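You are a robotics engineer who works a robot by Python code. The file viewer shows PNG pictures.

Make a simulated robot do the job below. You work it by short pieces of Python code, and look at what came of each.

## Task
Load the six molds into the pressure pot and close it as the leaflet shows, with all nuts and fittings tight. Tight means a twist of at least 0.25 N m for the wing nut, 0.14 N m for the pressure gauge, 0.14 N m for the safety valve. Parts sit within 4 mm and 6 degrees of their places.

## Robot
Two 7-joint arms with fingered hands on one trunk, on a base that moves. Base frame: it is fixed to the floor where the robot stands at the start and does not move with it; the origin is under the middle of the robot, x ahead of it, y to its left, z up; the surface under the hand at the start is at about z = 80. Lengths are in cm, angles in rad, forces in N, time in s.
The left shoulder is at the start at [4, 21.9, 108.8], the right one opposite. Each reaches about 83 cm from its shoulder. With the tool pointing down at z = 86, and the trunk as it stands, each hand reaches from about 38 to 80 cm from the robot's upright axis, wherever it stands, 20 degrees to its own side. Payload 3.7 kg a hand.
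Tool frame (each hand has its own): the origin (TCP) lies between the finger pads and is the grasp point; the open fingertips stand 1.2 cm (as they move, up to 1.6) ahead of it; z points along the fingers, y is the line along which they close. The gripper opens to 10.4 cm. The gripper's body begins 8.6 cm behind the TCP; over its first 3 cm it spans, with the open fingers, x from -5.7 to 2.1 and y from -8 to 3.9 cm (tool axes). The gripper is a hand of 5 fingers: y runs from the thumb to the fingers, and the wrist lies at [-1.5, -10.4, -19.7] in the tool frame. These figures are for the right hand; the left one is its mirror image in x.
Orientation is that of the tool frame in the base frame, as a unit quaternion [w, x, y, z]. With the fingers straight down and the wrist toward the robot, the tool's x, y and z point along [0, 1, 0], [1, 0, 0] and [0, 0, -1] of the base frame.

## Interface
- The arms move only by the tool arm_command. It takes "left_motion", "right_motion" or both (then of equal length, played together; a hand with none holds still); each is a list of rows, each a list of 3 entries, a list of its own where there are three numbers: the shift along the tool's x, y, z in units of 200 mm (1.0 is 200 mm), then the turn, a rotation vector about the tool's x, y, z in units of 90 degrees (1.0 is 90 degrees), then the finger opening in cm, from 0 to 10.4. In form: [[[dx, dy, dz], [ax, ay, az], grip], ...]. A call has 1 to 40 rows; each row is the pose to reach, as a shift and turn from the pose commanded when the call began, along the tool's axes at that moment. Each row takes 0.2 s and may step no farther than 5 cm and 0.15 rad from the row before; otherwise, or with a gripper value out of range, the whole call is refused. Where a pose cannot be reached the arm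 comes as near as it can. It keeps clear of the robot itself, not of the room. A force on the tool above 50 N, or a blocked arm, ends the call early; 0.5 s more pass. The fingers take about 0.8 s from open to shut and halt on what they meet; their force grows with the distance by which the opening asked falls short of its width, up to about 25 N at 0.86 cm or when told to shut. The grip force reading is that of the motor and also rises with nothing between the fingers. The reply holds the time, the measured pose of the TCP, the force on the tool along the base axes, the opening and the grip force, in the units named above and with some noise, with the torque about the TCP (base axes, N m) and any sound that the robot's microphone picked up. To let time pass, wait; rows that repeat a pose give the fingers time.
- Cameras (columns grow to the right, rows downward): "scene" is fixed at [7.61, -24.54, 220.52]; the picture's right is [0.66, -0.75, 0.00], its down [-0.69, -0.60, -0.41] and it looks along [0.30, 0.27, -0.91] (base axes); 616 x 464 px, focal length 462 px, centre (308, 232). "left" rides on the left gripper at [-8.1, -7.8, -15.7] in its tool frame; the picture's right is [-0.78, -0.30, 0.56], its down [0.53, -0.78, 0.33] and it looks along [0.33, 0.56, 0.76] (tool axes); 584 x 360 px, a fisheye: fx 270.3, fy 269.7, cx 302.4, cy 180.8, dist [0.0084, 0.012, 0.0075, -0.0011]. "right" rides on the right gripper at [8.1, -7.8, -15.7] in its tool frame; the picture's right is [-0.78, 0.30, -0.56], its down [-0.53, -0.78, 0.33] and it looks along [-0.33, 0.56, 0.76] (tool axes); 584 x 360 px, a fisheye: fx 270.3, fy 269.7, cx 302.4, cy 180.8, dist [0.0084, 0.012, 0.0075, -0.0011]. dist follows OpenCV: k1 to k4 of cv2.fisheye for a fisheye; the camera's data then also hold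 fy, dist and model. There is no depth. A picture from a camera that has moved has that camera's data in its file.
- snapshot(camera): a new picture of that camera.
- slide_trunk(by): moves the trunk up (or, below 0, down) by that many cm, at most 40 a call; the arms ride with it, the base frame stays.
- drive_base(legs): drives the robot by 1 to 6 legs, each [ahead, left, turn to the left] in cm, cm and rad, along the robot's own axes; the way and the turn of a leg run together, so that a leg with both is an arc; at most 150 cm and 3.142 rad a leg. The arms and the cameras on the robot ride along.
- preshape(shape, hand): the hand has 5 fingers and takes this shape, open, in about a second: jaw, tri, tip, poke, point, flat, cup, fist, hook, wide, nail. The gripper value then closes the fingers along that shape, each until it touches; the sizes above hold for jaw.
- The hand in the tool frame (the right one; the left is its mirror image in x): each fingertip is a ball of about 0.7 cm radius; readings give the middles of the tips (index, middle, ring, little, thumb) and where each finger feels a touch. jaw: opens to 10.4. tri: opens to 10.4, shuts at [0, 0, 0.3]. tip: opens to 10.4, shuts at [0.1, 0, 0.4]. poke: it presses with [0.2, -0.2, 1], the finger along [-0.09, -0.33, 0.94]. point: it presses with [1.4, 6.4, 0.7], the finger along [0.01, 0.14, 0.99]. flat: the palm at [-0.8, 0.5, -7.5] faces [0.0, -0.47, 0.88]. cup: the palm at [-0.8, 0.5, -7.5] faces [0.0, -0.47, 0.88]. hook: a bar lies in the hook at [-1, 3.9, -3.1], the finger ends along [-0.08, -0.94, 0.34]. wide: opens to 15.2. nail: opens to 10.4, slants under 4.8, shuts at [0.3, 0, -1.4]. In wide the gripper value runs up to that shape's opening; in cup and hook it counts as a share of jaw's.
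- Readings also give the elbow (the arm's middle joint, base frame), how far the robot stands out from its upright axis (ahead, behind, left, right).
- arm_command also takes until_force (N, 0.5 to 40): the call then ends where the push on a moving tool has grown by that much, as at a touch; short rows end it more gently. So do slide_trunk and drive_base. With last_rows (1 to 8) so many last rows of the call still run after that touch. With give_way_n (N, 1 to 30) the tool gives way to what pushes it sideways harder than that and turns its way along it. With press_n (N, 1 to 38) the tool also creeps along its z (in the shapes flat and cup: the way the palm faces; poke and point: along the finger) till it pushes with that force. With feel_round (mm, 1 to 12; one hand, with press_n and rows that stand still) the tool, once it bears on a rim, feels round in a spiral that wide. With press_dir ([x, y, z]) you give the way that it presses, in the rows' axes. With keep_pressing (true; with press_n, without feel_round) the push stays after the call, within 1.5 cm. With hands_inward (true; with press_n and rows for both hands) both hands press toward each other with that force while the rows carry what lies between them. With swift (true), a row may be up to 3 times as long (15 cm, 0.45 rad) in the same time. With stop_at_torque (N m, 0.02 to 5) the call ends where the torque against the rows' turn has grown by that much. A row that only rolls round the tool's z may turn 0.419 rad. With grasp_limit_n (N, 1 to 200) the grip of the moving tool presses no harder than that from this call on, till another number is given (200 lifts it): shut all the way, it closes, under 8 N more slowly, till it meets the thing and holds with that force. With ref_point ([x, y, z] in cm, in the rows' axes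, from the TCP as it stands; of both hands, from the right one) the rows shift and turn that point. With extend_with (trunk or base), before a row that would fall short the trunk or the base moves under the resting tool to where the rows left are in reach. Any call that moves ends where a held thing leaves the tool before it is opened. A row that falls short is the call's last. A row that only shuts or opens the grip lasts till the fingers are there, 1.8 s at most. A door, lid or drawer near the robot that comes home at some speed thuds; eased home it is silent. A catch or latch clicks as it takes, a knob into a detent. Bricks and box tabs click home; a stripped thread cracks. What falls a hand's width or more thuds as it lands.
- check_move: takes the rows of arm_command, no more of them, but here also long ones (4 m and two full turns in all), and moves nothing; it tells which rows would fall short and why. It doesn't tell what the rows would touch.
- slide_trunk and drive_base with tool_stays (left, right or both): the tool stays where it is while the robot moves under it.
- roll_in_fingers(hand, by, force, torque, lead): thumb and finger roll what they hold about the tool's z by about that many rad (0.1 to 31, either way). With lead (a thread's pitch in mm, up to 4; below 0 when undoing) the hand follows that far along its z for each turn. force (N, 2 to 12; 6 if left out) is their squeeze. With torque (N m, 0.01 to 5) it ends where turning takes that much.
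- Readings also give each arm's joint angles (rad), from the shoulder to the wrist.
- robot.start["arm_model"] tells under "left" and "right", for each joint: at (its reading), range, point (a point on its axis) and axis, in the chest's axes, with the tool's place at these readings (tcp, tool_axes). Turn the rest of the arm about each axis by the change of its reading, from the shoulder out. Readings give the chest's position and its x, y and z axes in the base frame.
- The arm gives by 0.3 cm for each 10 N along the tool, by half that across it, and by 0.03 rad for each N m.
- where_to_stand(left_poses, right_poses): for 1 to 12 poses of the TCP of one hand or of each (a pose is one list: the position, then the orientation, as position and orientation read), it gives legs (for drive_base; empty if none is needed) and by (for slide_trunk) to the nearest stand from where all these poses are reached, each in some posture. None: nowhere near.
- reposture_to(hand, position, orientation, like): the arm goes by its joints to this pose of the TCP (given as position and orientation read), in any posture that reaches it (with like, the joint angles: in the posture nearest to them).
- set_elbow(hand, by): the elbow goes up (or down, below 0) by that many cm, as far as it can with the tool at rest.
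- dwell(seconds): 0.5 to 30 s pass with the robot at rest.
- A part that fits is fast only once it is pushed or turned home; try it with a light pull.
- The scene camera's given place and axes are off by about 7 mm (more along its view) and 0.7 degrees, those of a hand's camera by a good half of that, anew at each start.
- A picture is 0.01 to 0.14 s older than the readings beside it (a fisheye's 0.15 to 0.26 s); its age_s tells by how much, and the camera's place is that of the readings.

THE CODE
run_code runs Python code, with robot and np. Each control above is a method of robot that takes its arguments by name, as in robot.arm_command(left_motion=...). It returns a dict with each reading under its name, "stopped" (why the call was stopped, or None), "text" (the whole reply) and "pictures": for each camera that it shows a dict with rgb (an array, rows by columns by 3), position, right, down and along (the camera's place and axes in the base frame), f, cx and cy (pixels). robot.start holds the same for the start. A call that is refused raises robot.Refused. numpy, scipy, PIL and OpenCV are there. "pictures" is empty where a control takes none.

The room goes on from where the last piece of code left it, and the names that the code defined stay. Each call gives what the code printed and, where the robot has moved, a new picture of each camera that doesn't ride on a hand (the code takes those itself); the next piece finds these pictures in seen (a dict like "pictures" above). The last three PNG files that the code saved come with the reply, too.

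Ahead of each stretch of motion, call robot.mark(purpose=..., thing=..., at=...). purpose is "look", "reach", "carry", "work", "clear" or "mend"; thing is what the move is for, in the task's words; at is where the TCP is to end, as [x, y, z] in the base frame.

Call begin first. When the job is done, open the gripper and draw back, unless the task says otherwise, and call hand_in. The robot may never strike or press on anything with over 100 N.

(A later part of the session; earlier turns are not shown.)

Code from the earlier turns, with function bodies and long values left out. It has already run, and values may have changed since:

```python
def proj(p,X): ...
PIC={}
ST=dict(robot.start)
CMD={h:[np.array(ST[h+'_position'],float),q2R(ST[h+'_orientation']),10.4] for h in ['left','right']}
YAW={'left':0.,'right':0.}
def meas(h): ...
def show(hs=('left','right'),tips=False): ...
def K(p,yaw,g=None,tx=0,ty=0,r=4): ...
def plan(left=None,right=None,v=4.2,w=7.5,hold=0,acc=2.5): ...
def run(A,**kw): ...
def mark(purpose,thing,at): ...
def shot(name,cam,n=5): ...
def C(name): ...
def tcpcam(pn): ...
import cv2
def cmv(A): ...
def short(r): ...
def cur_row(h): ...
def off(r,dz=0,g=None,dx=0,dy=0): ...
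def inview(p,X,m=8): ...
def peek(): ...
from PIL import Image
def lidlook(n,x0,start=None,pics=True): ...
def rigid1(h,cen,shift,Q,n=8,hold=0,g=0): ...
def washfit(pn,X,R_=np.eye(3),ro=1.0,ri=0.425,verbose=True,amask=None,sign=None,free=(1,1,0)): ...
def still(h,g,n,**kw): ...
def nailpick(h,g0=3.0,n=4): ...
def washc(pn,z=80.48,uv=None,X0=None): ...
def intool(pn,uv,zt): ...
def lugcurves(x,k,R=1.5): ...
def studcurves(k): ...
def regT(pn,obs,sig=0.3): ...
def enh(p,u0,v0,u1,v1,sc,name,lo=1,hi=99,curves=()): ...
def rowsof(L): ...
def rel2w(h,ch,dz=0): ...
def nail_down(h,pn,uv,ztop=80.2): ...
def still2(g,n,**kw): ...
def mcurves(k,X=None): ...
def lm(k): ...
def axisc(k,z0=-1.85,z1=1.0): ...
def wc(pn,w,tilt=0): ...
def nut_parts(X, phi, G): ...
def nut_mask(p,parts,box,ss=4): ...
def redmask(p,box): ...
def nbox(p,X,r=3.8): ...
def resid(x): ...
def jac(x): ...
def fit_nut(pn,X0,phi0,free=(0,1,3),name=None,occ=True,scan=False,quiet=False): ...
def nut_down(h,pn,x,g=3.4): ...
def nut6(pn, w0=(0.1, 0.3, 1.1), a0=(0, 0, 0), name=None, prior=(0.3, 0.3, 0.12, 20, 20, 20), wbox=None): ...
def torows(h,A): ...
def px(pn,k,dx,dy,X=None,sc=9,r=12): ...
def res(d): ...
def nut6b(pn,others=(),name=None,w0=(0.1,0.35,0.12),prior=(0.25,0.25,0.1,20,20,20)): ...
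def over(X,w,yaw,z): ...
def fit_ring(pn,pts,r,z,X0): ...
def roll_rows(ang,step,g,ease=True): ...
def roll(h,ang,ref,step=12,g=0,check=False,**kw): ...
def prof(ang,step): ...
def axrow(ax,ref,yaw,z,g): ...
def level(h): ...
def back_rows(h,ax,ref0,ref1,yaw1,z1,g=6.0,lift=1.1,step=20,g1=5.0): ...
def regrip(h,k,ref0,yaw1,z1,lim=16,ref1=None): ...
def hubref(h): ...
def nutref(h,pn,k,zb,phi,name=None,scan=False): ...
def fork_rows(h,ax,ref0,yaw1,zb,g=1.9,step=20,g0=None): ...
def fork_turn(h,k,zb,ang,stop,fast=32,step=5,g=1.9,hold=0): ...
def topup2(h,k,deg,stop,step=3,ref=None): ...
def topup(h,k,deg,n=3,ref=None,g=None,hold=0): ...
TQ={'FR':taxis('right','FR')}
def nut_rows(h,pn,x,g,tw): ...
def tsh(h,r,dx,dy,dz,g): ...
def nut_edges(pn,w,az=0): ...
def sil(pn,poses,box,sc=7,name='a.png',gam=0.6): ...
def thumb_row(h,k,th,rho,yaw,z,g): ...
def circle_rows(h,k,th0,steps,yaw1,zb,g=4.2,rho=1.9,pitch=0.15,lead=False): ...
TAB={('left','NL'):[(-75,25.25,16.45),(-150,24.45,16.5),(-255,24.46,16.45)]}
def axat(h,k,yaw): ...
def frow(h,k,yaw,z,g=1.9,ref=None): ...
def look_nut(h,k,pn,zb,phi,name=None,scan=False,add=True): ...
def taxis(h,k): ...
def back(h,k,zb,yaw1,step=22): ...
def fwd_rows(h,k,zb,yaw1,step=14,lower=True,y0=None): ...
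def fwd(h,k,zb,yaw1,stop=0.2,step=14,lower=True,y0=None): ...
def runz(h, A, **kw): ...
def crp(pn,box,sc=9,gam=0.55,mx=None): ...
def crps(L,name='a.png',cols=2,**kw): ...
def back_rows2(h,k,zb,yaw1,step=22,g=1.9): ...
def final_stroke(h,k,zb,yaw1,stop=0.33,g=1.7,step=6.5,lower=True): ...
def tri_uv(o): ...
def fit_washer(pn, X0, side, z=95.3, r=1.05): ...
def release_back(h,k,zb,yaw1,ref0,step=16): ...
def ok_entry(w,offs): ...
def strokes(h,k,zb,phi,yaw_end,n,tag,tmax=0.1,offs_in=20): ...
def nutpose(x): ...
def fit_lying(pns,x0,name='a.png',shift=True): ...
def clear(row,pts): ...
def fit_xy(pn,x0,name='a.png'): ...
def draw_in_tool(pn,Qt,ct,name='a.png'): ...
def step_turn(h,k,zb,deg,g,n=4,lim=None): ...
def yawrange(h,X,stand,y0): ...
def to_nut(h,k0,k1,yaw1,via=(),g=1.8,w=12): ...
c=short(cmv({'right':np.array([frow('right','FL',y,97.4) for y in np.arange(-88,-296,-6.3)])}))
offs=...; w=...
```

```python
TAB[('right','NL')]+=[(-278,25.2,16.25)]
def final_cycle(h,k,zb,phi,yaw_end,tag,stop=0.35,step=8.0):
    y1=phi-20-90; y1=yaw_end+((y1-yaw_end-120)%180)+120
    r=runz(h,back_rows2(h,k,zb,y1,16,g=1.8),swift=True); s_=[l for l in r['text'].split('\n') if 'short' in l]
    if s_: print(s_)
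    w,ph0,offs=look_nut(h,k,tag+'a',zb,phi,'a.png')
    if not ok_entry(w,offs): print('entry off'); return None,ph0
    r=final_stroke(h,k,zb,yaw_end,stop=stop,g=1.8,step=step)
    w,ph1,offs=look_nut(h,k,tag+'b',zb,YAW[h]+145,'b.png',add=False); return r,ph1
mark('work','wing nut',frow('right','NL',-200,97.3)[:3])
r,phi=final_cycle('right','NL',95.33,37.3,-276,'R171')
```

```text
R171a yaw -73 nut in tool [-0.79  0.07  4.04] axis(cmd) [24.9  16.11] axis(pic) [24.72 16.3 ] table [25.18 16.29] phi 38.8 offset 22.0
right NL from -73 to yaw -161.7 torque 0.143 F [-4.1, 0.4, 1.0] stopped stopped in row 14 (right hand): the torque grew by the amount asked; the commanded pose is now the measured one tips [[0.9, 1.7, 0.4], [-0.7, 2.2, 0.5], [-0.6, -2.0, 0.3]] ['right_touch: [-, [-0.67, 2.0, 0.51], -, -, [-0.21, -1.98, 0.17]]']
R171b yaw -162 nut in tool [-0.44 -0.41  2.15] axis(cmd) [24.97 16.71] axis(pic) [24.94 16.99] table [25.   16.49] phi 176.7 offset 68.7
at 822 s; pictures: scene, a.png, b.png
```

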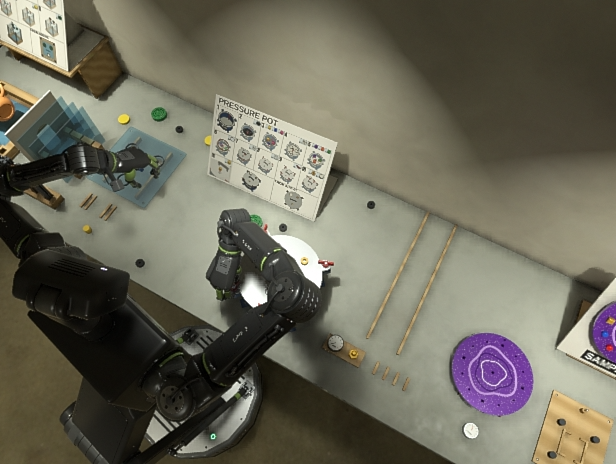

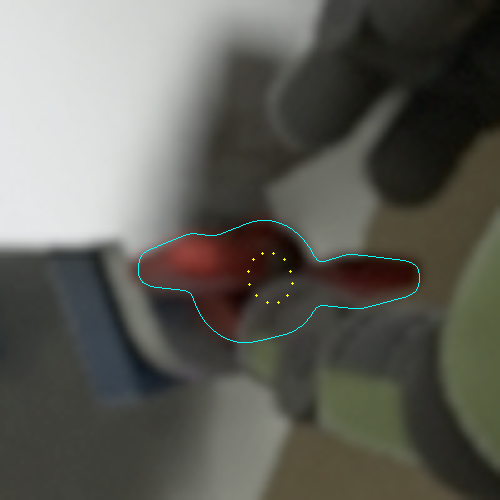

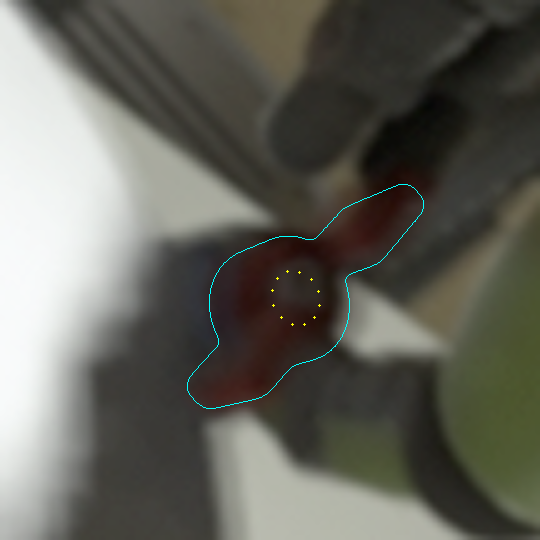

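```python
TAB[('right','NL')]=[(-150,24.95,16.7)]
y0=YAW['right']
runz('right',np.array([frow('right','NL',y0+7,97.35,1.8),frow('right','NL',y0+15,97.3,1.8),frow('right','NL',y0+23,97.3,1.8),frow('right','NL',y0+27,97.3,1.8)]))
look_nut('right','NL','R172',95.3,176.7,'a.png',add=False); print(ST['right_contact_force'],ST['right_wrist_torque'])
r=final_stroke('right','NL',95.33,-276,stop=0.35,g=1.8,step=4,lower=False)
w,phi,offs=look_nut('right','NL','R173',95.3,YAW['right']+150,'b.png',add=False); show('right')
```

```text
R172 yaw -135 nut in tool [-0.91  0.17  1.84] axis(cmd) [24.48 16.86] axis(pic) [24.62 16.74] table [24.95 16.7 ] phi 0.3 offset 45.5
[0.0, -0.6, 0.8] [0.03, 0.01, 0.03]
right NL from -135 to yaw -162.3 torque 0.304 F [1.4, -1.8, -1.3] stopped stopped in row 8 (right hand): the torque grew by the amount asked; the commanded pose is now the measured one tips [[0.9, 1.7, 0.4], [-0.7, 1.8, 0.5], [-0.7, -2.1, 0.3]] ['right_touch: [-, [-1.04, 1.84, 0.89], -, -, [-0.39, -2.0, 0.29]]']
R173 yaw -163 nut in tool [-1.01  0.2   1.83] axis(cmd) [24.95 16.94] axis(pic) [25.04 16.85] table [24.95 16.7 ] phi 167.3 offset 59.8
t 828.4 stopped: stopped in row 8 (right hand): the torque grew by the amount asked; the commanded pose is now the measured one | base [-5.29, 22.23, 0.003] chest z 115.82
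right p [25.45 16.07 97.17] ypt [-162.3   -0.2    1. ] cmd-p [0. 0. 0.] F [1.4, -1.8, -1.3] T [0.14, 0.0, 0.3] w 1.78 gf 0.1 q [ 2.01  0.25 -2.05  1.79 -0.65  1.53  0.93] elb [27.26, -5.2, 128.18]
  >> right_touch: [-, [-1.04, 1.84, 0.89], -, -, [-0.39, -2.0, 0.29]]
  >> right joints allow a turn about the tool's z of: [1.92, -2.618]
  >> stopped in row 8 (right hand): the torque grew by the amount asked; the commanded pose is now the measured one
at 829 s; pictures: scene, a.png, b.png
```

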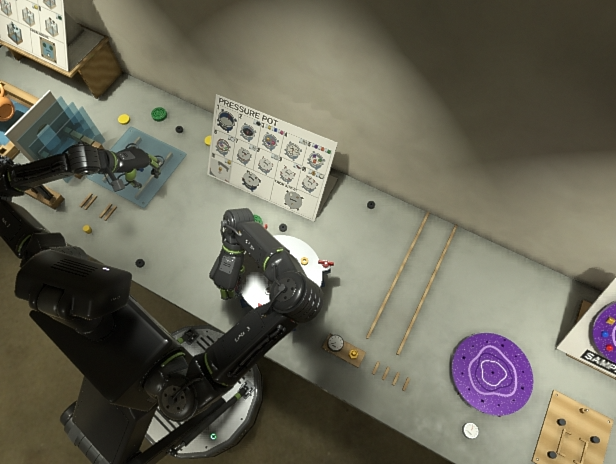

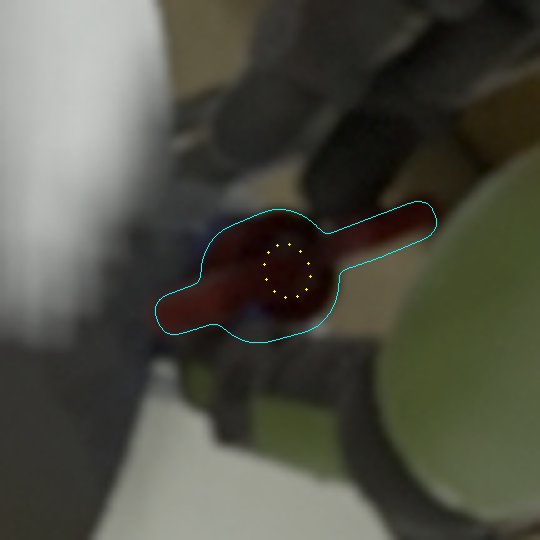

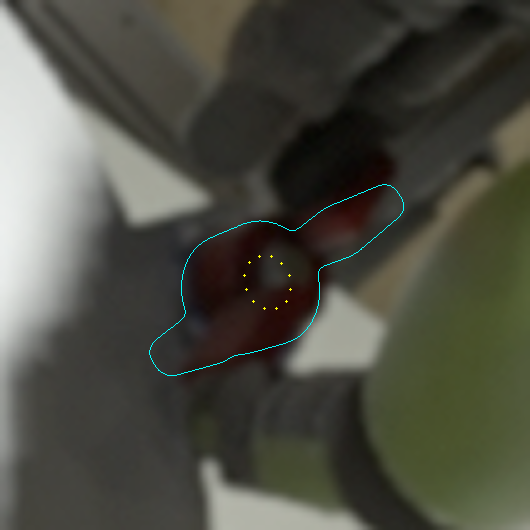

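```python
TQ['NL']=0.36
TAB[('right','FR')]=[(10,47.3,1.9)]
def centre(h,k,pn,zb,phi,name='a.png'):
    w,ph,offs=look_nut(h,k,pn,zb,phi,name); a=np.array(TAB[(h,k)][-1][1:]); P,Rm=tcpcam(pn); b=(P+Rm@w)[:2]
    TAB[(h,k)]=[(YAW[h],*(0.5*a+0.5*b))]; return w,ph,offs
if to_nut('right','NL','FR',11):
    show('right'); w,phi,offs=centre('right','FR','R174',95.33,122)
    print(short(cmv({'right':np.array([frow('right','FR',y,97.4) for y in np.arange(11,-230,-6.3)])})))
```

```text
17 every row is in reach
t 833.9 stopped: None | base [-5.29, 22.22, 0.003] chest z 115.69
right p [46.91  1.86 99.31] ypt [10.1  0.4 -0. ] cmd-p [0.33 0.49 0.19] F [0.4, 0.6, -0.3] T [-0.03, 0.0, 0.0] w 1.79 gf 0.0 q [ 2.04  0.92 -2.05  1.92 -1.86  0.95 -2.19] elb [17.75, -23.14, 124.3]
  >> left_mean force: [-0.14, -0.3, -0.34]
  >> right_mean force: [0.05, -0.05, -0.38]
  >> right joints allow a turn about the tool's z of: [5.585, -0.349]
R174 yaw 10 nut in tool [-0.4   0.54  3.99] axis(cmd) [47.81  2.06] axis(pic) [47.41  1.72] table [47.3  1.9] phi 122.5 offset 22.4
every row is in reach
at 834 s; pictures: scene, a.png
```

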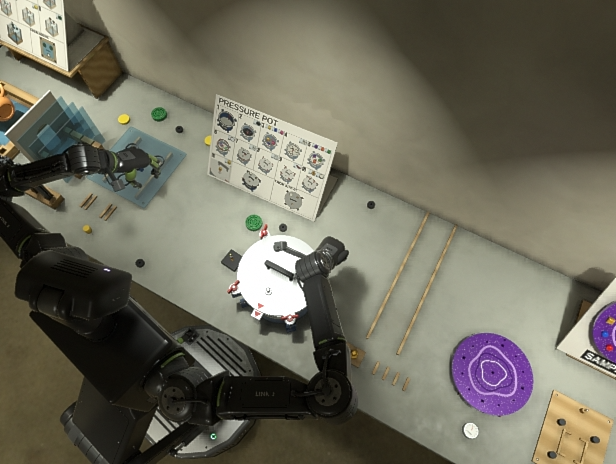

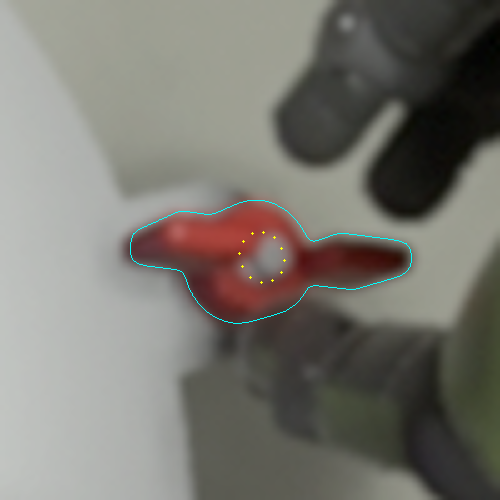

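```python
TAB[('right','FR')]=[(10,47.62,1.9),(-120,47.35,1.9)]
mark('work','wing nut',frow('right','FR',-40,97.3)[:3])
runz('right',np.array([frow('right','FR',10,99.2,1.8)]))
r=final_stroke('right','FR',95.36,-225,stop=0.35,g=1.8,step=6)
w,phi,offs=look_nut('right','FR','R175',95.3,YAW['right']+150,'b.png',add=False); show('right')
```

```text
right FR from 10 to yaw -66.3 torque 0.253 F [-1.7, 0.0, 2.5] stopped stopped in row 16 (right hand): the torque grew by the amount asked; the commanded pose is now the measured one tips [[0.9, 1.6, 0.4], [-0.8, 1.6, 0.4], [-0.9, -1.6, 0.2]] ['right_touch: [[0.67, 1.79, 0.94], -, -, -, [-0.53, -1.85, -0.42]]']
R175 yaw -67 nut in tool [-0.23 -0.17  1.96] axis(cmd) [47.03  1.63] axis(pic) [46.97  1.77] table [47.38  1.9 ] phi 119.2 offset -84.3
t 838.5 stopped: stopped in row 16 (right hand): the torque grew by the amount asked; the commanded pose is now the measured one | base [-5.28, 22.23, 0.003] chest z 115.87
right p [47.32  1.55 97.23] ypt [-66.3   0.5  -0.4] cmd-p [0. 0. 0.] F [-1.7, 0.0, 2.5] T [0.0, 0.07, 0.25] w 1.78 gf 0.1 q [ 1.93  0.51 -2.03  1.66 -1.77  1.67 -0.9 ] elb [25.84, -12.86, 124.75]
  >> right_touch: [[0.67, 1.79, 0.94], -, -, -, [-0.53, -1.85, -0.42]]
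  >> right joints allow a turn about the tool's z of: [4.189, -1.745]
  >> stopped in row 16 (right hand): the torque grew by the amount asked; the commanded pose is now the measured one
at 839 s; pictures: scene, b.png
```

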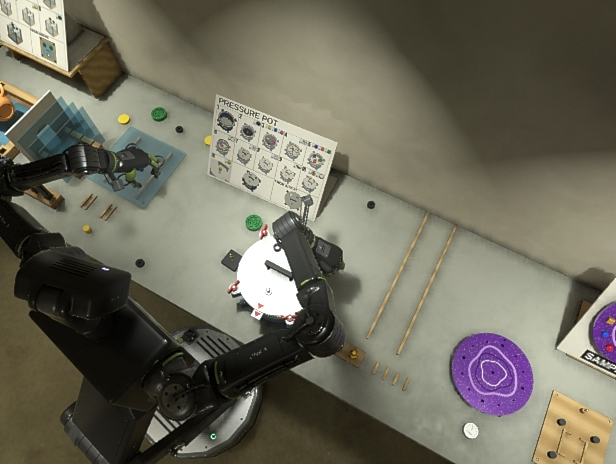

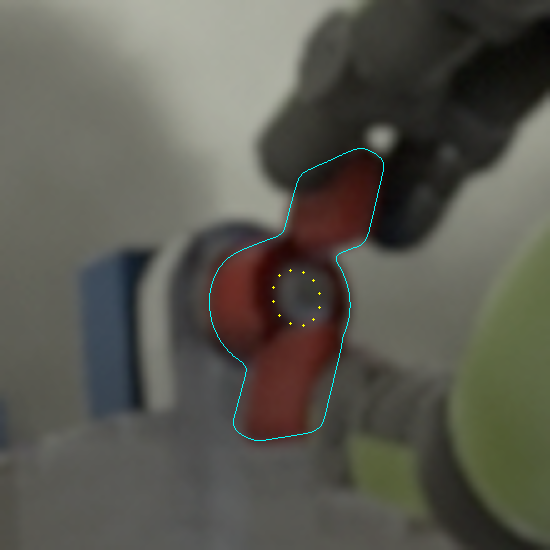

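```python
TQ['FR']=0.35
def to_nut2(h,k1,yaw1,back=14,g=1.6,w=12,ztr=101.8):
    c0=cur_row(h); mark('clear','wing nut',[c0[0],c0[1],99.8]); rows=[]
    for dy,dz in((0.4,0.15),(0.8,0.8),(1,2.0)):
        a=off(c0,dz,2.1); a[3]+=back*dy; a[4:6]=0; rows.append(a)
    runz(h,np.array(rows),swift=True)
    e=frow(h,k1,yaw1,99.4,g); c0=cur_row(h); ya=c0[3]+(yaw1-c0[3])*0.1
    Ks=[K([c0[0],c0[1],ztr],ya,g,r=2.5),K([e[0],e[1],ztr],yaw1,g,r=2.5),K(e[:3],yaw1,g)]
    A=plan(**{h:Ks},w=w,hold=2,acc=3); c=short(cmv(A)); print(len(A[h]),c)
    if 'every' not in c: return False
    mark('reach','wing nut',e[:3]); run(A,swift=True); return True
TAB[('right','NR')]=[(-156,28.9,-0.92)]
if to_nut2('right','NR',-156):
    show('right'); w,phi,offs=centre('right','NR','R176',95.3,134)
```

```text
15 every row is in reach
t 843.8 stopped: None | base [-5.29, 22.23, 0.003] chest z 115.75
right p [29.09 -1.03 99.28] ypt [-156.6   -0.     0.4] cmd-p [-0.03 -0.31  0.12] F [-0.1, 0.1, 0.4] T [-0.04, -0.05, 0.01] w 1.64 gf 0.0 q [ 2.12  0.68 -2.2   1.87 -0.88  1.77  0.56] elb [21.23, -17.87, 128.34]
  >> left_mean force: [0.09, -0.13, -0.06]
  >> right_mean force: [-0.19, -0.3, -0.08]
  >> right joints allow a turn about the tool's z of: [2.618, -1.745]
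R176 yaw -157 nut in tool [-0.47  0.12  3.85] axis(cmd) [28.77 -0.99] axis(pic) [28.79 -0.74] table [28.9  -0.92] phi 138.5 offset 25.2
at 844 s; pictures: scene, a.png
```

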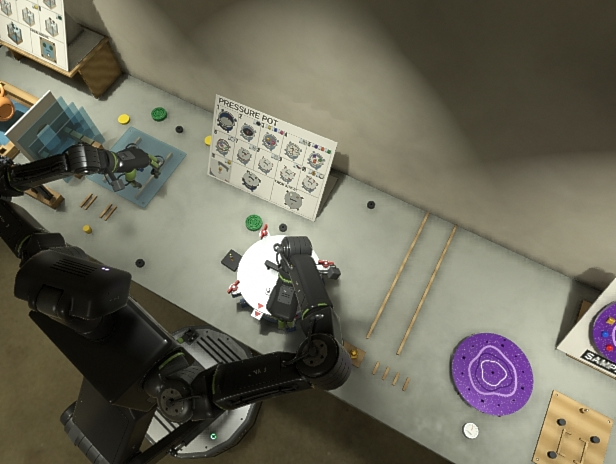

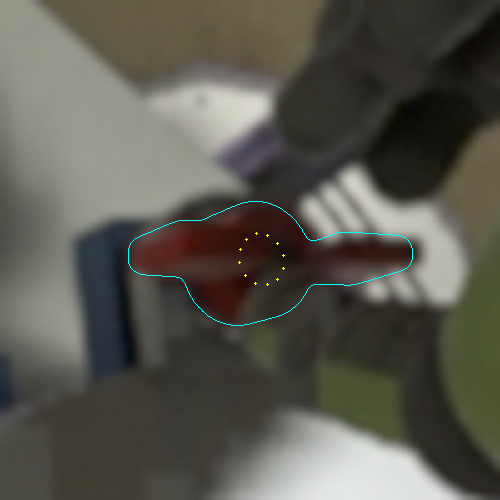

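```python
mark('work','wing nut',frow('right','NR',-200,97.3)[:3])
r=final_stroke('right','NR',95.38,-294,stop=0.35,g=1.6,step=5)
w,phi,offs=look_nut('right','NR','R177',95.3,YAW['right']+155,'b.png',add=False); show('right')
```

```text
right NR from -156 to yaw -198.4 torque 0.192 F [-0.8, -3.3, 0.4] stopped stopped in row 11 (right hand): the torque grew by the amount asked; the commanded pose is now the measured one tips [[0.9, 1.5, 0.4], [-0.6, 1.8, 0.4], [-0.6, -1.9, 0.3]] ['right_touch: [-, [-1.03, 1.65, 1.0], -, -, [-0.21, -1.77, 0.19]]']
R177 yaw -198 nut in tool [-0.9  -0.08  1.98] axis(cmd) [28.9  -0.59] axis(pic) [28.79 -0.54] table [28.78 -0.86] phi 138.8 offset 67.2
t 846.8 stopped: stopped in row 11 (right hand): the torque grew by the amount asked; the commanded pose is now the measured one | base [-5.29, 22.23, 0.003] chest z 115.66
right p [28.54 -1.41 97.27] ypt [-198.4    0.1    0.3] cmd-p [0. 0. 0.] F [-0.8, -3.3, 0.4] T [0.15, -0.07, 0.19] w 1.55 gf 0.1 q [ 2.07  0.88 -2.2   1.83 -0.74  1.58  1.06] elb [18.3, -22.38, 124.89]
  >> right_touch: [-, [-1.03, 1.65, 1.0], -, -, [-0.21, -1.77, 0.19]]
  >> right joints allow a turn about the tool's z of: [1.745, -2.443]
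  >> stopped in row 11 (right hand): the torque grew by the amount asked; the commanded pose is now the measured one
at 847 s; pictures: scene, b.png
```

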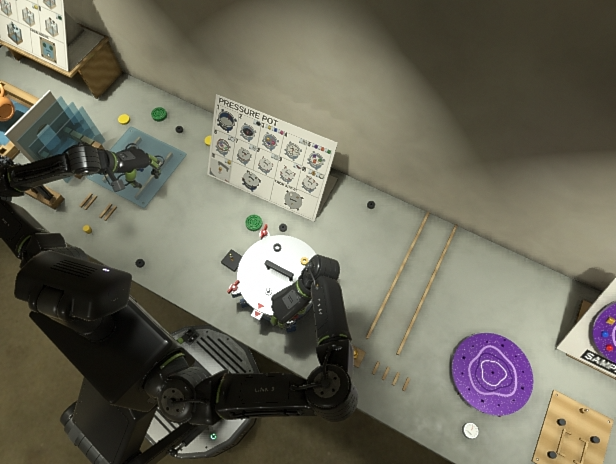

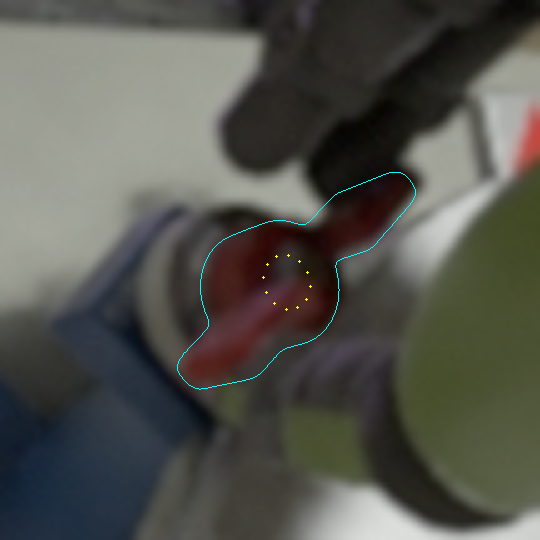

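```python
GV={'gauge':np.array([34.17,-13.4,83.8]),'valve':np.array([35.42,-19.26,83.5])}
L=[]
for n_,p in PIC.items():
    if p['cam']=='scene' or n_.endswith('s'): continue
    try:
        q=C(n_); X=GV['valve']
        if inview(q,X,15):
            u,v=proj(q,X).astype(int); w=q['rgb'][v-6:v+6,u-6:u+6].astype(float); y=((w[...,0]-w[...,2])>70).mean()
            d=X-q['position']
            if y>0.25: L.append((round(np.linalg.norm(d)),n_,round(np.degrees(np.arcsin(-d[2]/np.linalg.norm(d))))))
    except Exception as e: pass
L.sort(); print(L)
sel=[n for d,n,e in L[:4]]+[n for d,n,e in sorted(L,key=lambda t:t[2]+0.6*t[0])[:4]]
ims=[]
for n in sel:
    p=C(n); X=(GV['gauge']+GV['valve'])/2; u,v=proj(p,X); r=7/np.linalg.norm(X-p['position'])*270; a=np.linspace(-r,r,320); gu,gv=np.meshgrid(u+a,v+a)
    im=cv2.remap(p['rgb'],gu.astype(np.float32),gv.astype(np.float32),cv2.INTER_CUBIC); im=(255*(im/255.)**0.7).astype(np.uint8).copy(); cv2.putText(im,n,(3,14),cv2.FONT_HERSHEY_SIMPLEX,0.5,(0,255,255),1); ims.append(im)
Image.fromarray(np.vstack([np.hstack(ims[:4]),np.hstack(ims[4:])])).save('a.png')
# leaflet
TL,TR,BL_,BR_=np.array([64.5,61,108.]),np.array([76,21.6,106.6]),np.array([50,59.4,80.5]),np.array([61.2,17.9,80.5])
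Ls=[]
for n_,p in PIC.items():
    if p['cam']=='scene' or n_.endswith('s'): continue
    X=BR_*0.55+TR*0.45+(BL_-BR_)*0.1
    try:
        q=C(n_)
        if inview(q,X,30): Ls.append((round(np.linalg.norm(X-q['position'])),n_))
    except: pass
print(sorted(Ls)[:16])
```

```text
[(24, 'R55', 54), (24, 'R56', 54), (26, 'R54', 55), (30, 'R165', 76), (30, 'R52', 55), (30, 'R53', 55), (31, 'R177', 75), (35, 'R176', 65), (35, 'R57', 67), (37, 'L107', 46), (37, 'R125', 65), (37, 'R144', 59), (37, 'R62', 77), (37, 'R70', 77), (37, 'R71', 77), (37, 'R72', 77), (37, 'R73', 77), (37, 'R74', 77), (37, 'Rt', 77), (39, 'L106', 48), (42, 'R1', 75), (42, 'R2', 75), (42, 'R3', 75), (44, 'L55', 23), (44, 'L56', 23), (45, 'L54', 24), (46, 'R105', 61), (46, 'R25', 51), (46, 'R47', 48), (46, 'R50', 49), (50, 'L108', 46), (50, 'L109', 46), (50, 'L110', 46), (50, 'L111', 46), (50, 'L113', 46), (50, 'L115', 46), (50, 'L117', 46), (50, 'L118', 46), (51, 'L158', 39), (55, 'R0', 60), (57, 'L58', 34), (57, 'L61', 33), (57, 'L84', 34), (59, 'L53', 32)]
[(29, 'L2'), (29, 'R166'), (34, 'L1'), (39, 'L161_0'), (39, 'L162'), (40, 'L160_1a'), (40, 'L160_2a'), (40, 'L160_3a'), (40, 'L160_3b'), (41, 'L160_0a'), (41, 'R101'), (41, 'R97'), (42, 'L158'), (42, 'R27'), (43, 'L86'), (43, 'R109')]
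at 847 s; pictures: a.png
```

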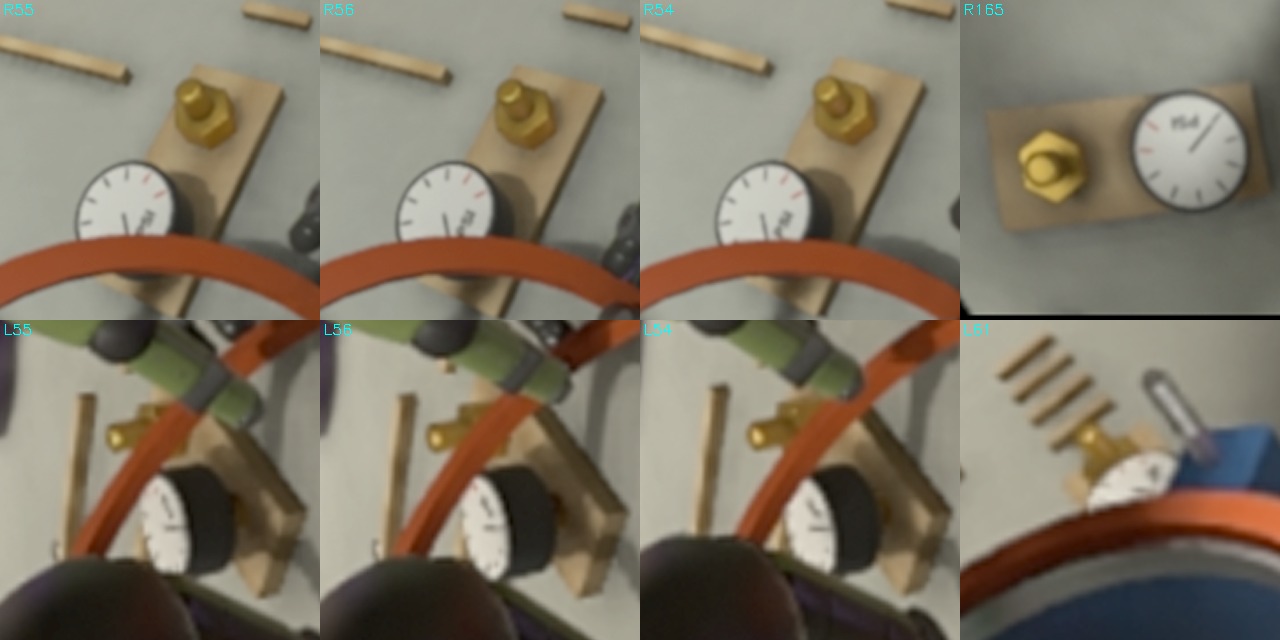

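```python
def leaf(pn,s0,s1,t0,t1,W=1100):
    p=C(pn); H_=int(W*(t1-t0)*30.5/((s1-s0)*42)); s_,t_=np.meshgrid(np.linspace(s0,s1,W),np.linspace(t0,t1,H_)); s_=s_[...,None]; t_=t_[...,None]
    X=(TL*(1-s_)+TR*s_)*(1-t_)+(BL_*(1-s_)+BR_*s_)*t_; U=proj(p,X)
    im=cv2.remap(p['rgb'],U[...,0].astype(np.float32),U[...,1].astype(np.float32),cv2.INTER_CUBIC).astype(float); return np.clip(im/np.percentile(im,97)*240,0,255).astype(np.uint8)
Image.fromarray(leaf('L2',0.35,1.05,0.3,1.05)).save('a.png'); Image.fromarray(leaf('L149',-0.05,1.05,0.3,1.05,1200)).save('b.png'); Image.fromarray(leaf('R166',0.35,1.05,0.3,1.05,900)).save('c.png')
```

```text
at 847 s; pictures: a.png, b.png, c.png
```

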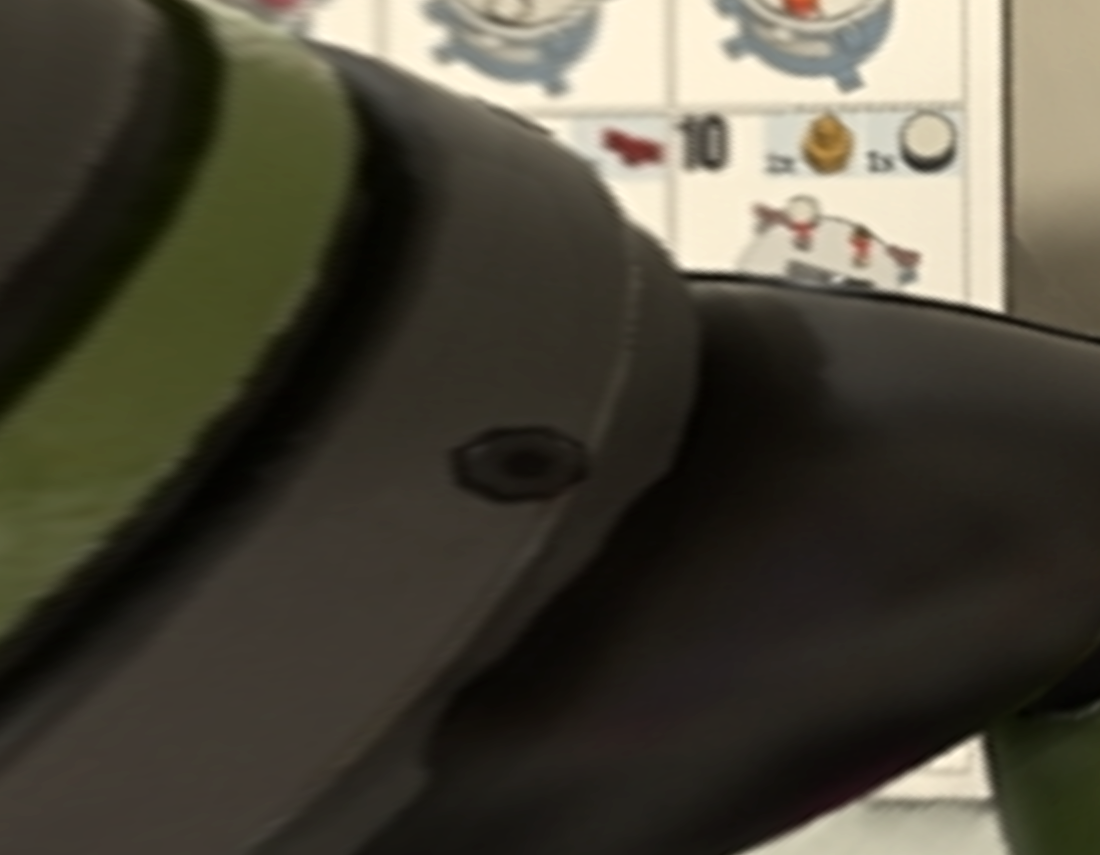

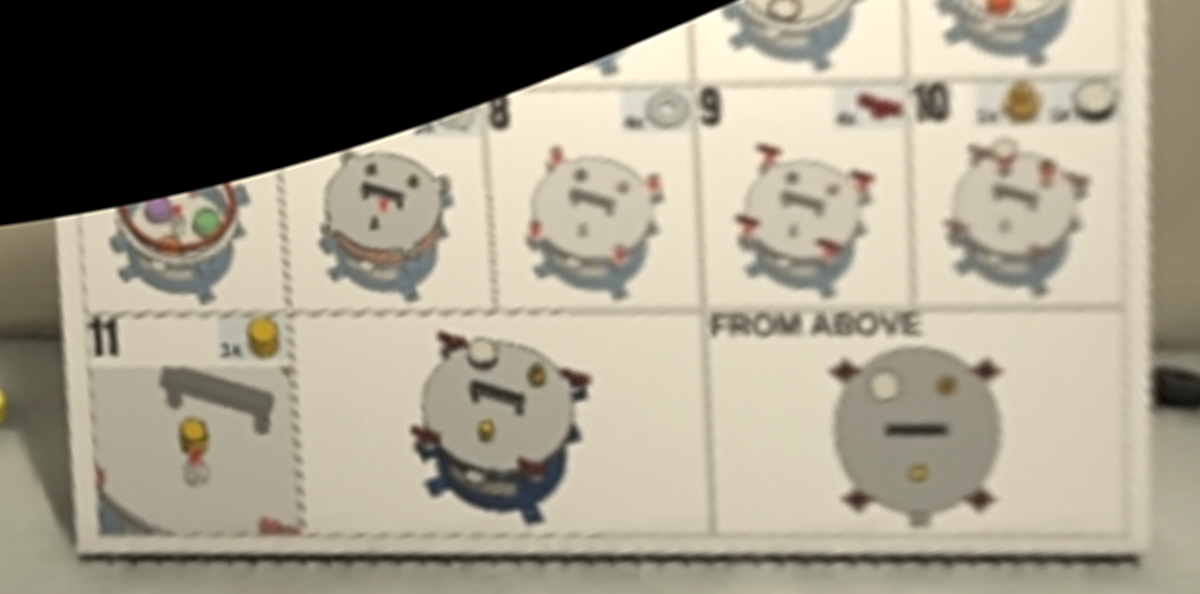

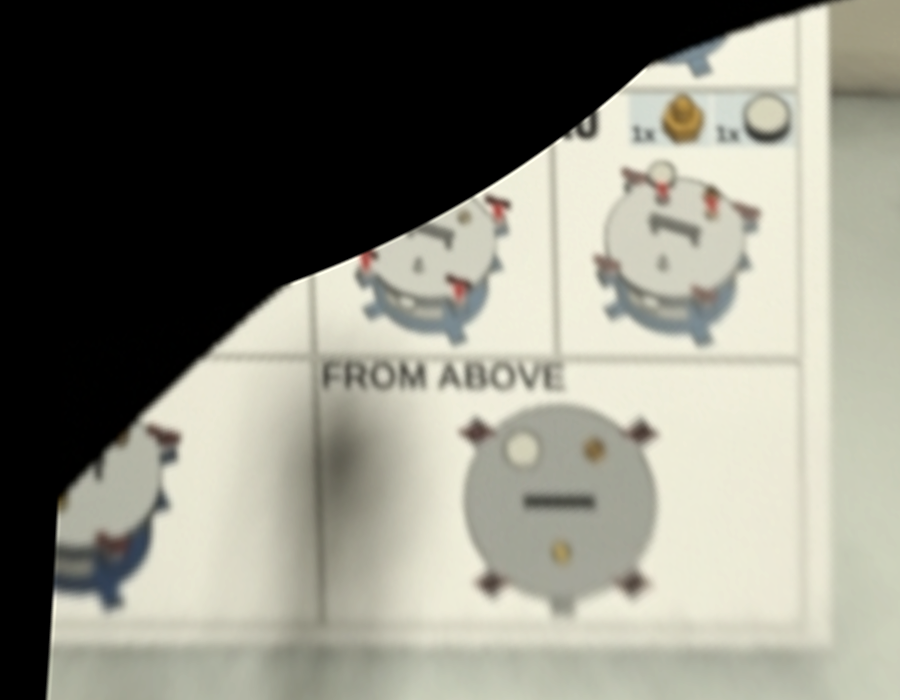

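```python
def hexa(c,rc,z,ph): 
    a=np.radians(ph+np.arange(0,361,60)); V=np.c_[c[0]+rc*np.cos(a),c[1]+rc*np.sin(a),0*a+z]; return np.concatenate([np.linspace(V[i],V[i+1],6) for i in range(6)])
def cc(c,r,z,n=28): a=np.linspace(0,2*np.pi,n,endpoint=False); return np.c_[c[0]+r*np.cos(a),c[1]+r*np.sin(a),0*a+z]
def view(n,X,rad,curves=(),S=520,gam=0.7):
    p=C(n); u,v=proj(p,X); r=rad/np.linalg.norm(X-p['position'])*p['f']; a=np.linspace(-r,r,S); gu,gv=np.meshgrid(u+a,v+a)
    im=cv2.remap(p['rgb'],gu.astype(np.float32),gv.astype(np.float32),cv2.INTER_CUBIC).astype(float); im=(255*np.clip(im/np.percentile(im,98),0,1)**gam).astype(np.uint8).copy()
    for M in curves:
        for q in np.atleast_2d(proj(p,M)): cv2.circle(im,(int(round((q[0]-u+r)/(2*r)*(S-1))),int(round((q[1]-v+r)/(2*r)*(S-1)))),1,(255,0,255),-1)
    cv2.putText(im,n,(3,14),cv2.FONT_HERSHEY_SIMPLEX,0.5,(0,255,255),1); return im
def grid(ims,name,cols=2):
    ims=list(ims)
    while len(ims)%cols: ims.append(0*ims[0])
    Image.fromarray(np.vstack([np.hstack(ims[i:i+cols]) for i in range(0,len(ims),cols)])).save(name)
g=np.array([34.17,-13.4]); v_=np.array([35.42,-19.26])
cv=[cc(g,2.15,84.75),cc(g,2.15,82.7),cc(v_,0.62,84.4,12),hexa(v_,1.35,82.7,10),hexa(v_,1.35,81.7,10)]
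X=np.array([34.7,-16,83.])
grid([view(n,X,6.5,cv) for n in('L55','R55','L107','R176')],'a.png')
grid([view(n,X,6.5) for n in('L55','R55','L107','R176')],'b.png')
```

```text
at 847 s; pictures: a.png, b.png
```

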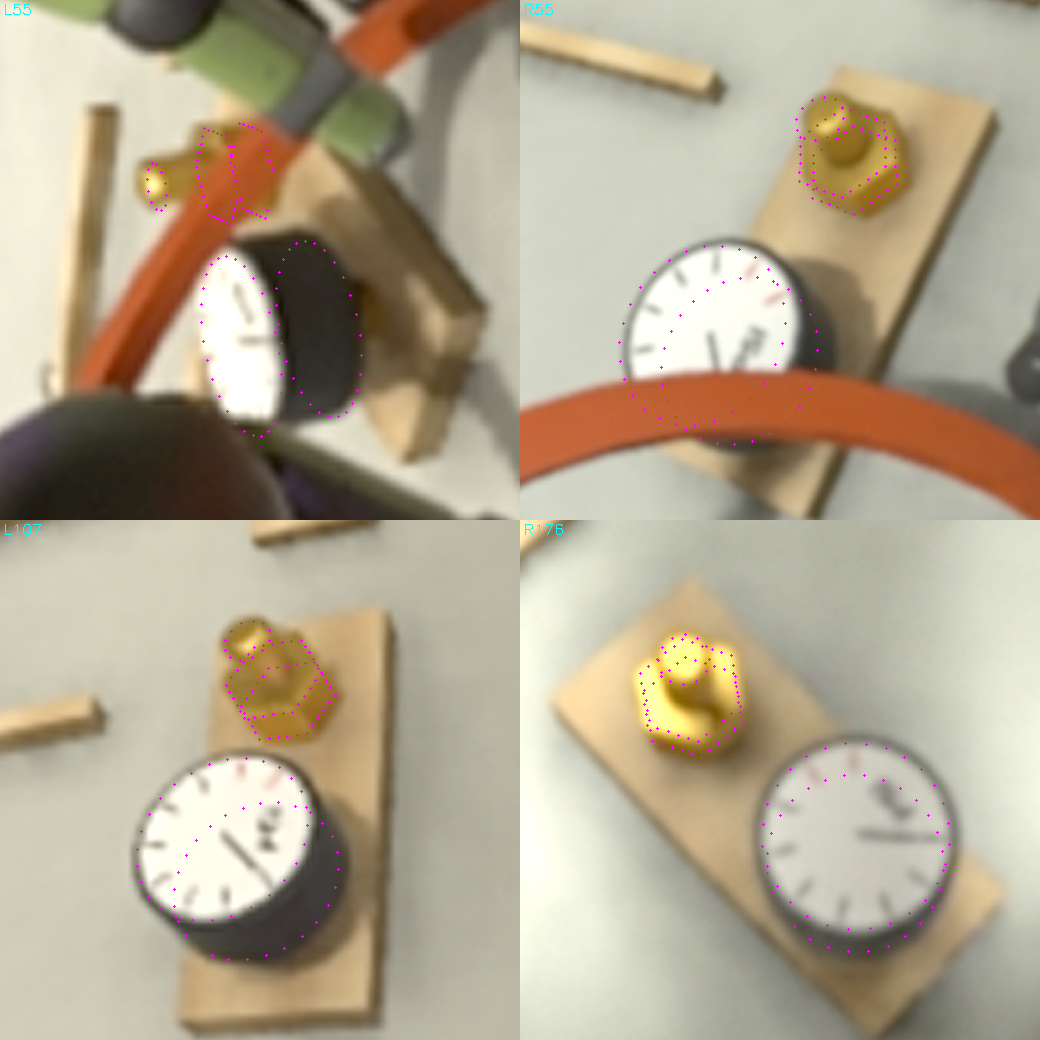

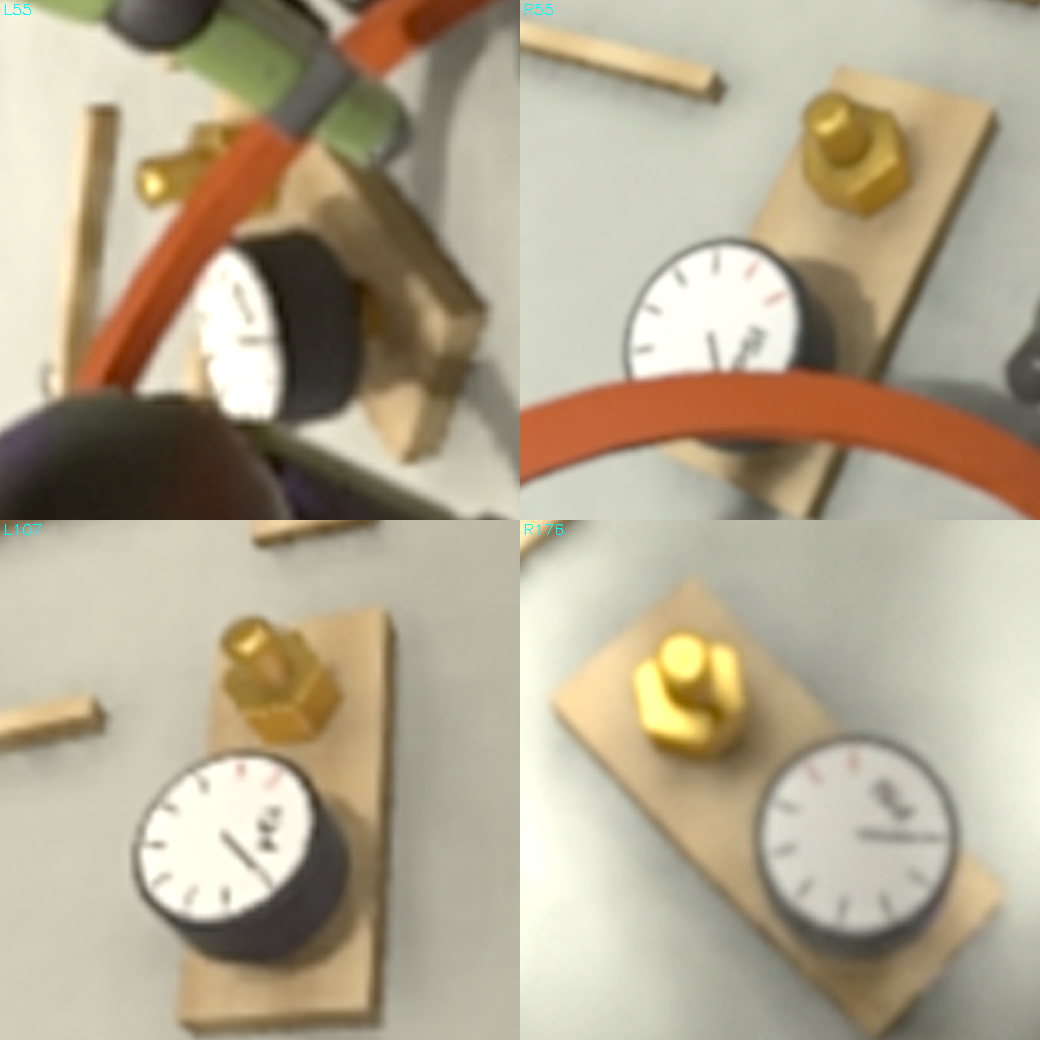

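```python
h='right'; c0=cur_row(h); mark('clear','wing nut',[c0[0],c0[1],99.8]); rows=[]
for dy,dz in((0.4,0.1),(0.8,0.5),(1,2.0)):
    a=off(c0,dz,2.1); a[3]+=38*dy; a[4:6]=0; rows.append(a)
runz(h,np.array(rows),swift=True); shot('R178','right',1)
XV=np.array([35.42,-19.26]); yV=-20; c0=cur_row(h)
Ks=[K([c0[0]+0.3,c0[1]-1,101.5],-150,3,r=2.5),K([34,-16,99],-55,4,r=6),K([XV[0],XV[1],91],yV,4,r=3),K([XV[0],XV[1],87.2],yV,4)]
A=plan(right=Ks,w=11,hold=2,acc=3); c=short(cmv(A)); print(len(A[h]),c)
print(short(cmv(plan(right=Ks+[K([XV[0],XV[1],82.3],yV,4),K([36,-17,102],0,0),K([43.9,7.1,102],45,0),K([43.9,7.1,98],45,0)],w=14))))
if 'every' in c:
    mark('reach','safety valve',[XV[0],XV[1],87.2]); run(A,swift=True); show('right'); shot('R179','right',5)
    grid([view('R179',np.r_[XV,83],5,[cc(XV,0.62,84.45,12),hexa(XV,1.38,82.7,10),hexa(XV,1.38,81.6,10),cc(g,2.2,84.75)],S=700)],'a.png',1)
```

```text
19 every row is in reach
every row is in reach
t 853.6 stopped: None | base [-5.29, 22.22, 0.003] chest z 116.04
right p [ 35.44 -19.12  87.18] ypt [-20.4  -0.2   0.1] cmd-p [-0.02 -0.14  0.02] F [-0.4, -0.3, 0.3] T [-0.01, 0.03, 0.0] w 3.88 gf 0.2 q [ 1.95  1.57 -2.28  2.13 -2.39  0.98 -1.91] elb [0.89, -30.64, 115.41]
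  >> left_mean force: [-0.09, 0.22, 0.0]
  >> right_mean force: [-0.08, 0.02, -0.15]
  >> right joints allow a turn about the tool's z of: [5.411, -0.524]
at 854 s; pictures: scene, a.png
```

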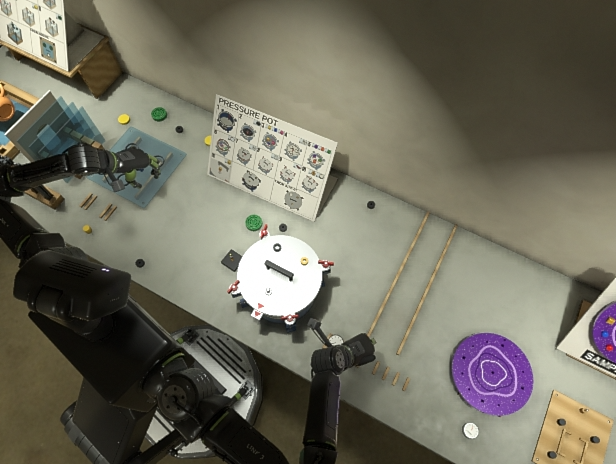

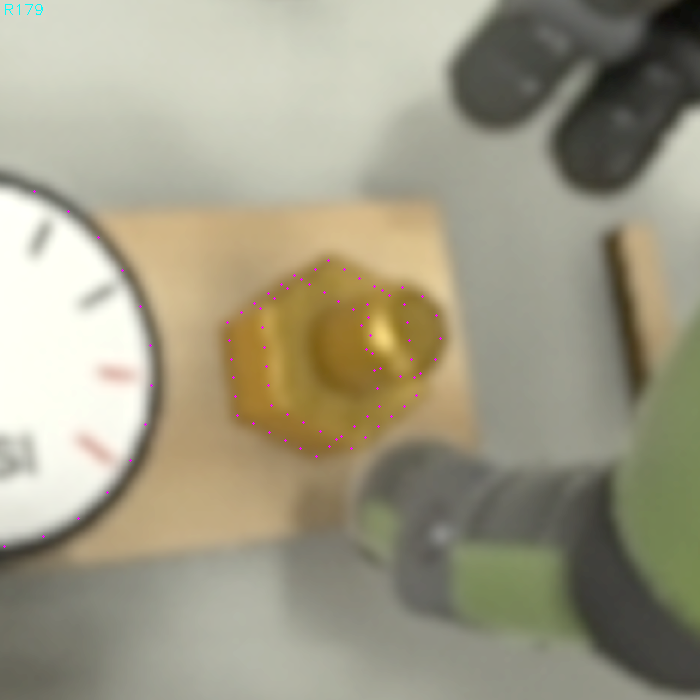

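```python
P,Rm=tcpcam('R179'); w=Rm.T@(np.r_[XV,82.1]-P); print(w,P)
l0=cur_row('right'); d=CMD['right'][1]@np.r_[w[0]-0.05,w[1]-0.2,0]; d[:2]+=0.5*((P+meas('right')[0])[:2]/2-l0[:2]); print(d)
dz=82.85-l0[2]; rows=[off(l0,dz*f,4-0.4*k,d[0]*k,d[1]*k) for f,k in((0.15,0.5),(0.45,0.9),(0.8,1),(1,1))]
rows+=[off(rows[-1],-0.15*i) for i in range(1,5)]
mark('reach','safety valve',[XV[0],XV[1],82.4]); run({'right':np.array(rows)},until_force=2); show('right',True)
shot('R180','right',3); P,Rm=tcpcam('R180')
grid([view('R180',np.r_[XV,83],5,[cc(XV,0.62,84.45,12),hexa(XV,1.38,82.7,10),hexa(XV,1.38,81.6,10),cc(g,2.2,84.75)],S=700)],'a.png',1); print(Rm.T@(np.r_[XV,82.1]-P))
```

```text
[-0.31  0.03  5.01] [ 35.48 -18.97  87.12]
[-0.26 -0.17  0.  ]
t 856.9 stopped: stopped in row 8 (right hand): the force on the tool changed by as much as was asked; the commanded pose now lies on the row's line, as far along as the tool got | base [-5.29, 22.22, 0.003] chest z 115.78
right p [ 35.2  -19.08  82.35] ypt [-20.4  -0.2   0.1] cmd-p [0. 0. 0.] F [0.0, -0.3, 1.4] T [0.03, 0.01, 0.01] w 3.67 gf 0.0 q [ 1.83  1.51 -2.34  2.08 -2.54  0.86 -1.75] elb [2.29, -30.78, 115.47]
  tips [[0.92, 2.5, 0.41], [-0.76, 2.48, 0.46], [-2.58, -0.71, -5.49], [-3.68, -0.79, -6.18], [0.08, -2.72, 0.29]]
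  >> right joints allow a turn about the tool's z of: [5.411, -0.524]
  >> stopped in row 8 (right hand): the force on the tool changed by as much as was asked; the commanded pose now lies on the row's line, as far along as the tool got
[0.01 0.22 0.34]
at 857 s; pictures: scene, a.png
```

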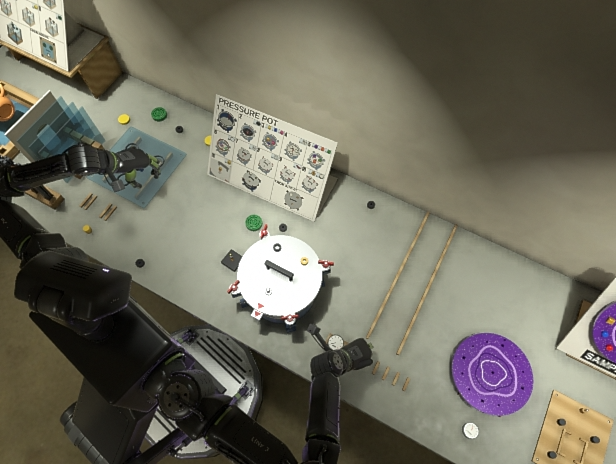

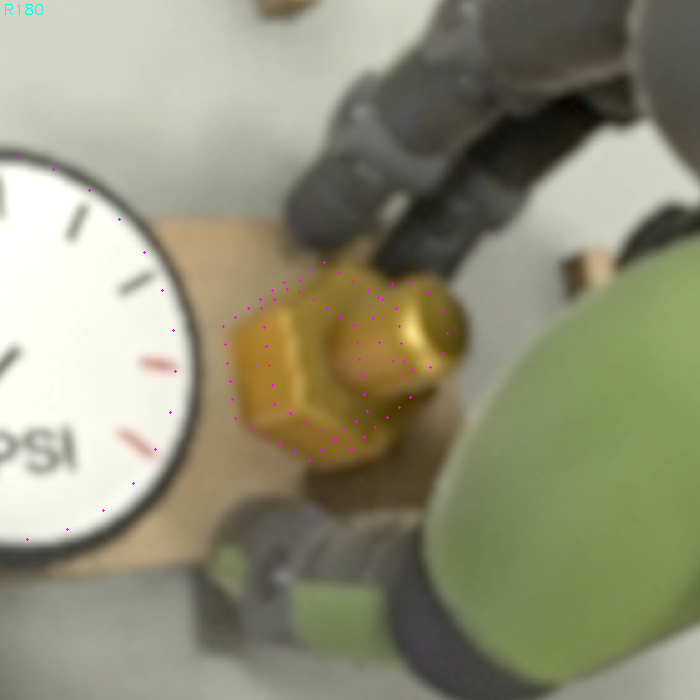

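```python
r0=cur_row('right')
run({'right':np.array([tsh('right',r0,-0.12,-0.05,0.08,2.9),tsh('right',r0,-0.15,-0.06,0.08,0)])},grasp_limit_n=14); show('right',True)
mark('carry','safety valve',[XV[0],XV[1],87])
r0=cur_row('right'); run({'right':np.array([off(r0,d) for d in(0.4,1.2,2.4,3.8,4.6,4.6,4.6)])}); show('right',True)
shot('R181','right',3); P,Rm=tcpcam('R181'); c=P+Rm@[0,0.2,0.3]
grid([view('R181',c,5.5,S=700)],'a.png',1)
s=shot('S181','scene'); enh(s,310,320,380,385,8,'b.png')
```

```text
t 858.6 stopped: None | base [-5.28, 22.23, 0.003] chest z 115.74
right p [ 35.24 -19.13  82.35] ypt [-20.4  -0.3   0.2] cmd-p [-0.15 -0.07  0.08] F [2.3, -0.1, -0.2] T [0.02, 0.01, -0.02] w 2.37 gf 14.0 q [ 1.83  1.52 -2.34  2.08 -2.54  0.86 -1.75] elb [2.45, -30.95, 115.17]
  tips [[0.97, 1.62, 0.39], [-0.86, 1.61, 0.31], [-2.54, -0.7, -6.06], [-3.56, -0.7, -6.69], [0.05, -2.04, 0.18]]
  >> right_touch: [[0.65, 1.14, 0.46], [-0.7, 1.21, 0.23], -, -, [0.0, -1.44, 0.22]]
  >> right joints allow a turn about the tool's z of: [5.411, -0.524]
t 860.1 stopped: None | base [-5.29, 22.22, 0.003] chest z 115.68
right p [ 35.06 -19.4   87.13] ypt [-20.4  -0.2   0.1] cmd-p [ 0.03  0.2  -0.1 ] F [0.1, 0.7, -0.7] T [0.02, -0.02, -0.01] w 2.31 gf 13.9 q [ 1.91  1.6  -2.23  2.14 -2.38  0.98 -1.94] elb [0.23, -30.83, 114.65]
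  tips [[0.86, 1.51, 0.42], [-0.86, 1.61, 0.31], [-2.51, -0.49, -6.59], [-3.76, -0.47, -7.16], [0.0, -2.03, 0.23]]
  >> left_mean force: [-0.17, 0.4, 0.15]
  >> right_mean force: [-0.06, 0.25, -0.5]
  >> right_touch: [[0.69, 1.14, 0.44], [-0.69, 1.17, 0.25], -, -, [-0.02, -1.61, 0.2]]
  >> right joints allow a turn about the tool's z of: [5.411, -0.524]
at 860 s; pictures: scene, a.png, b.png
```

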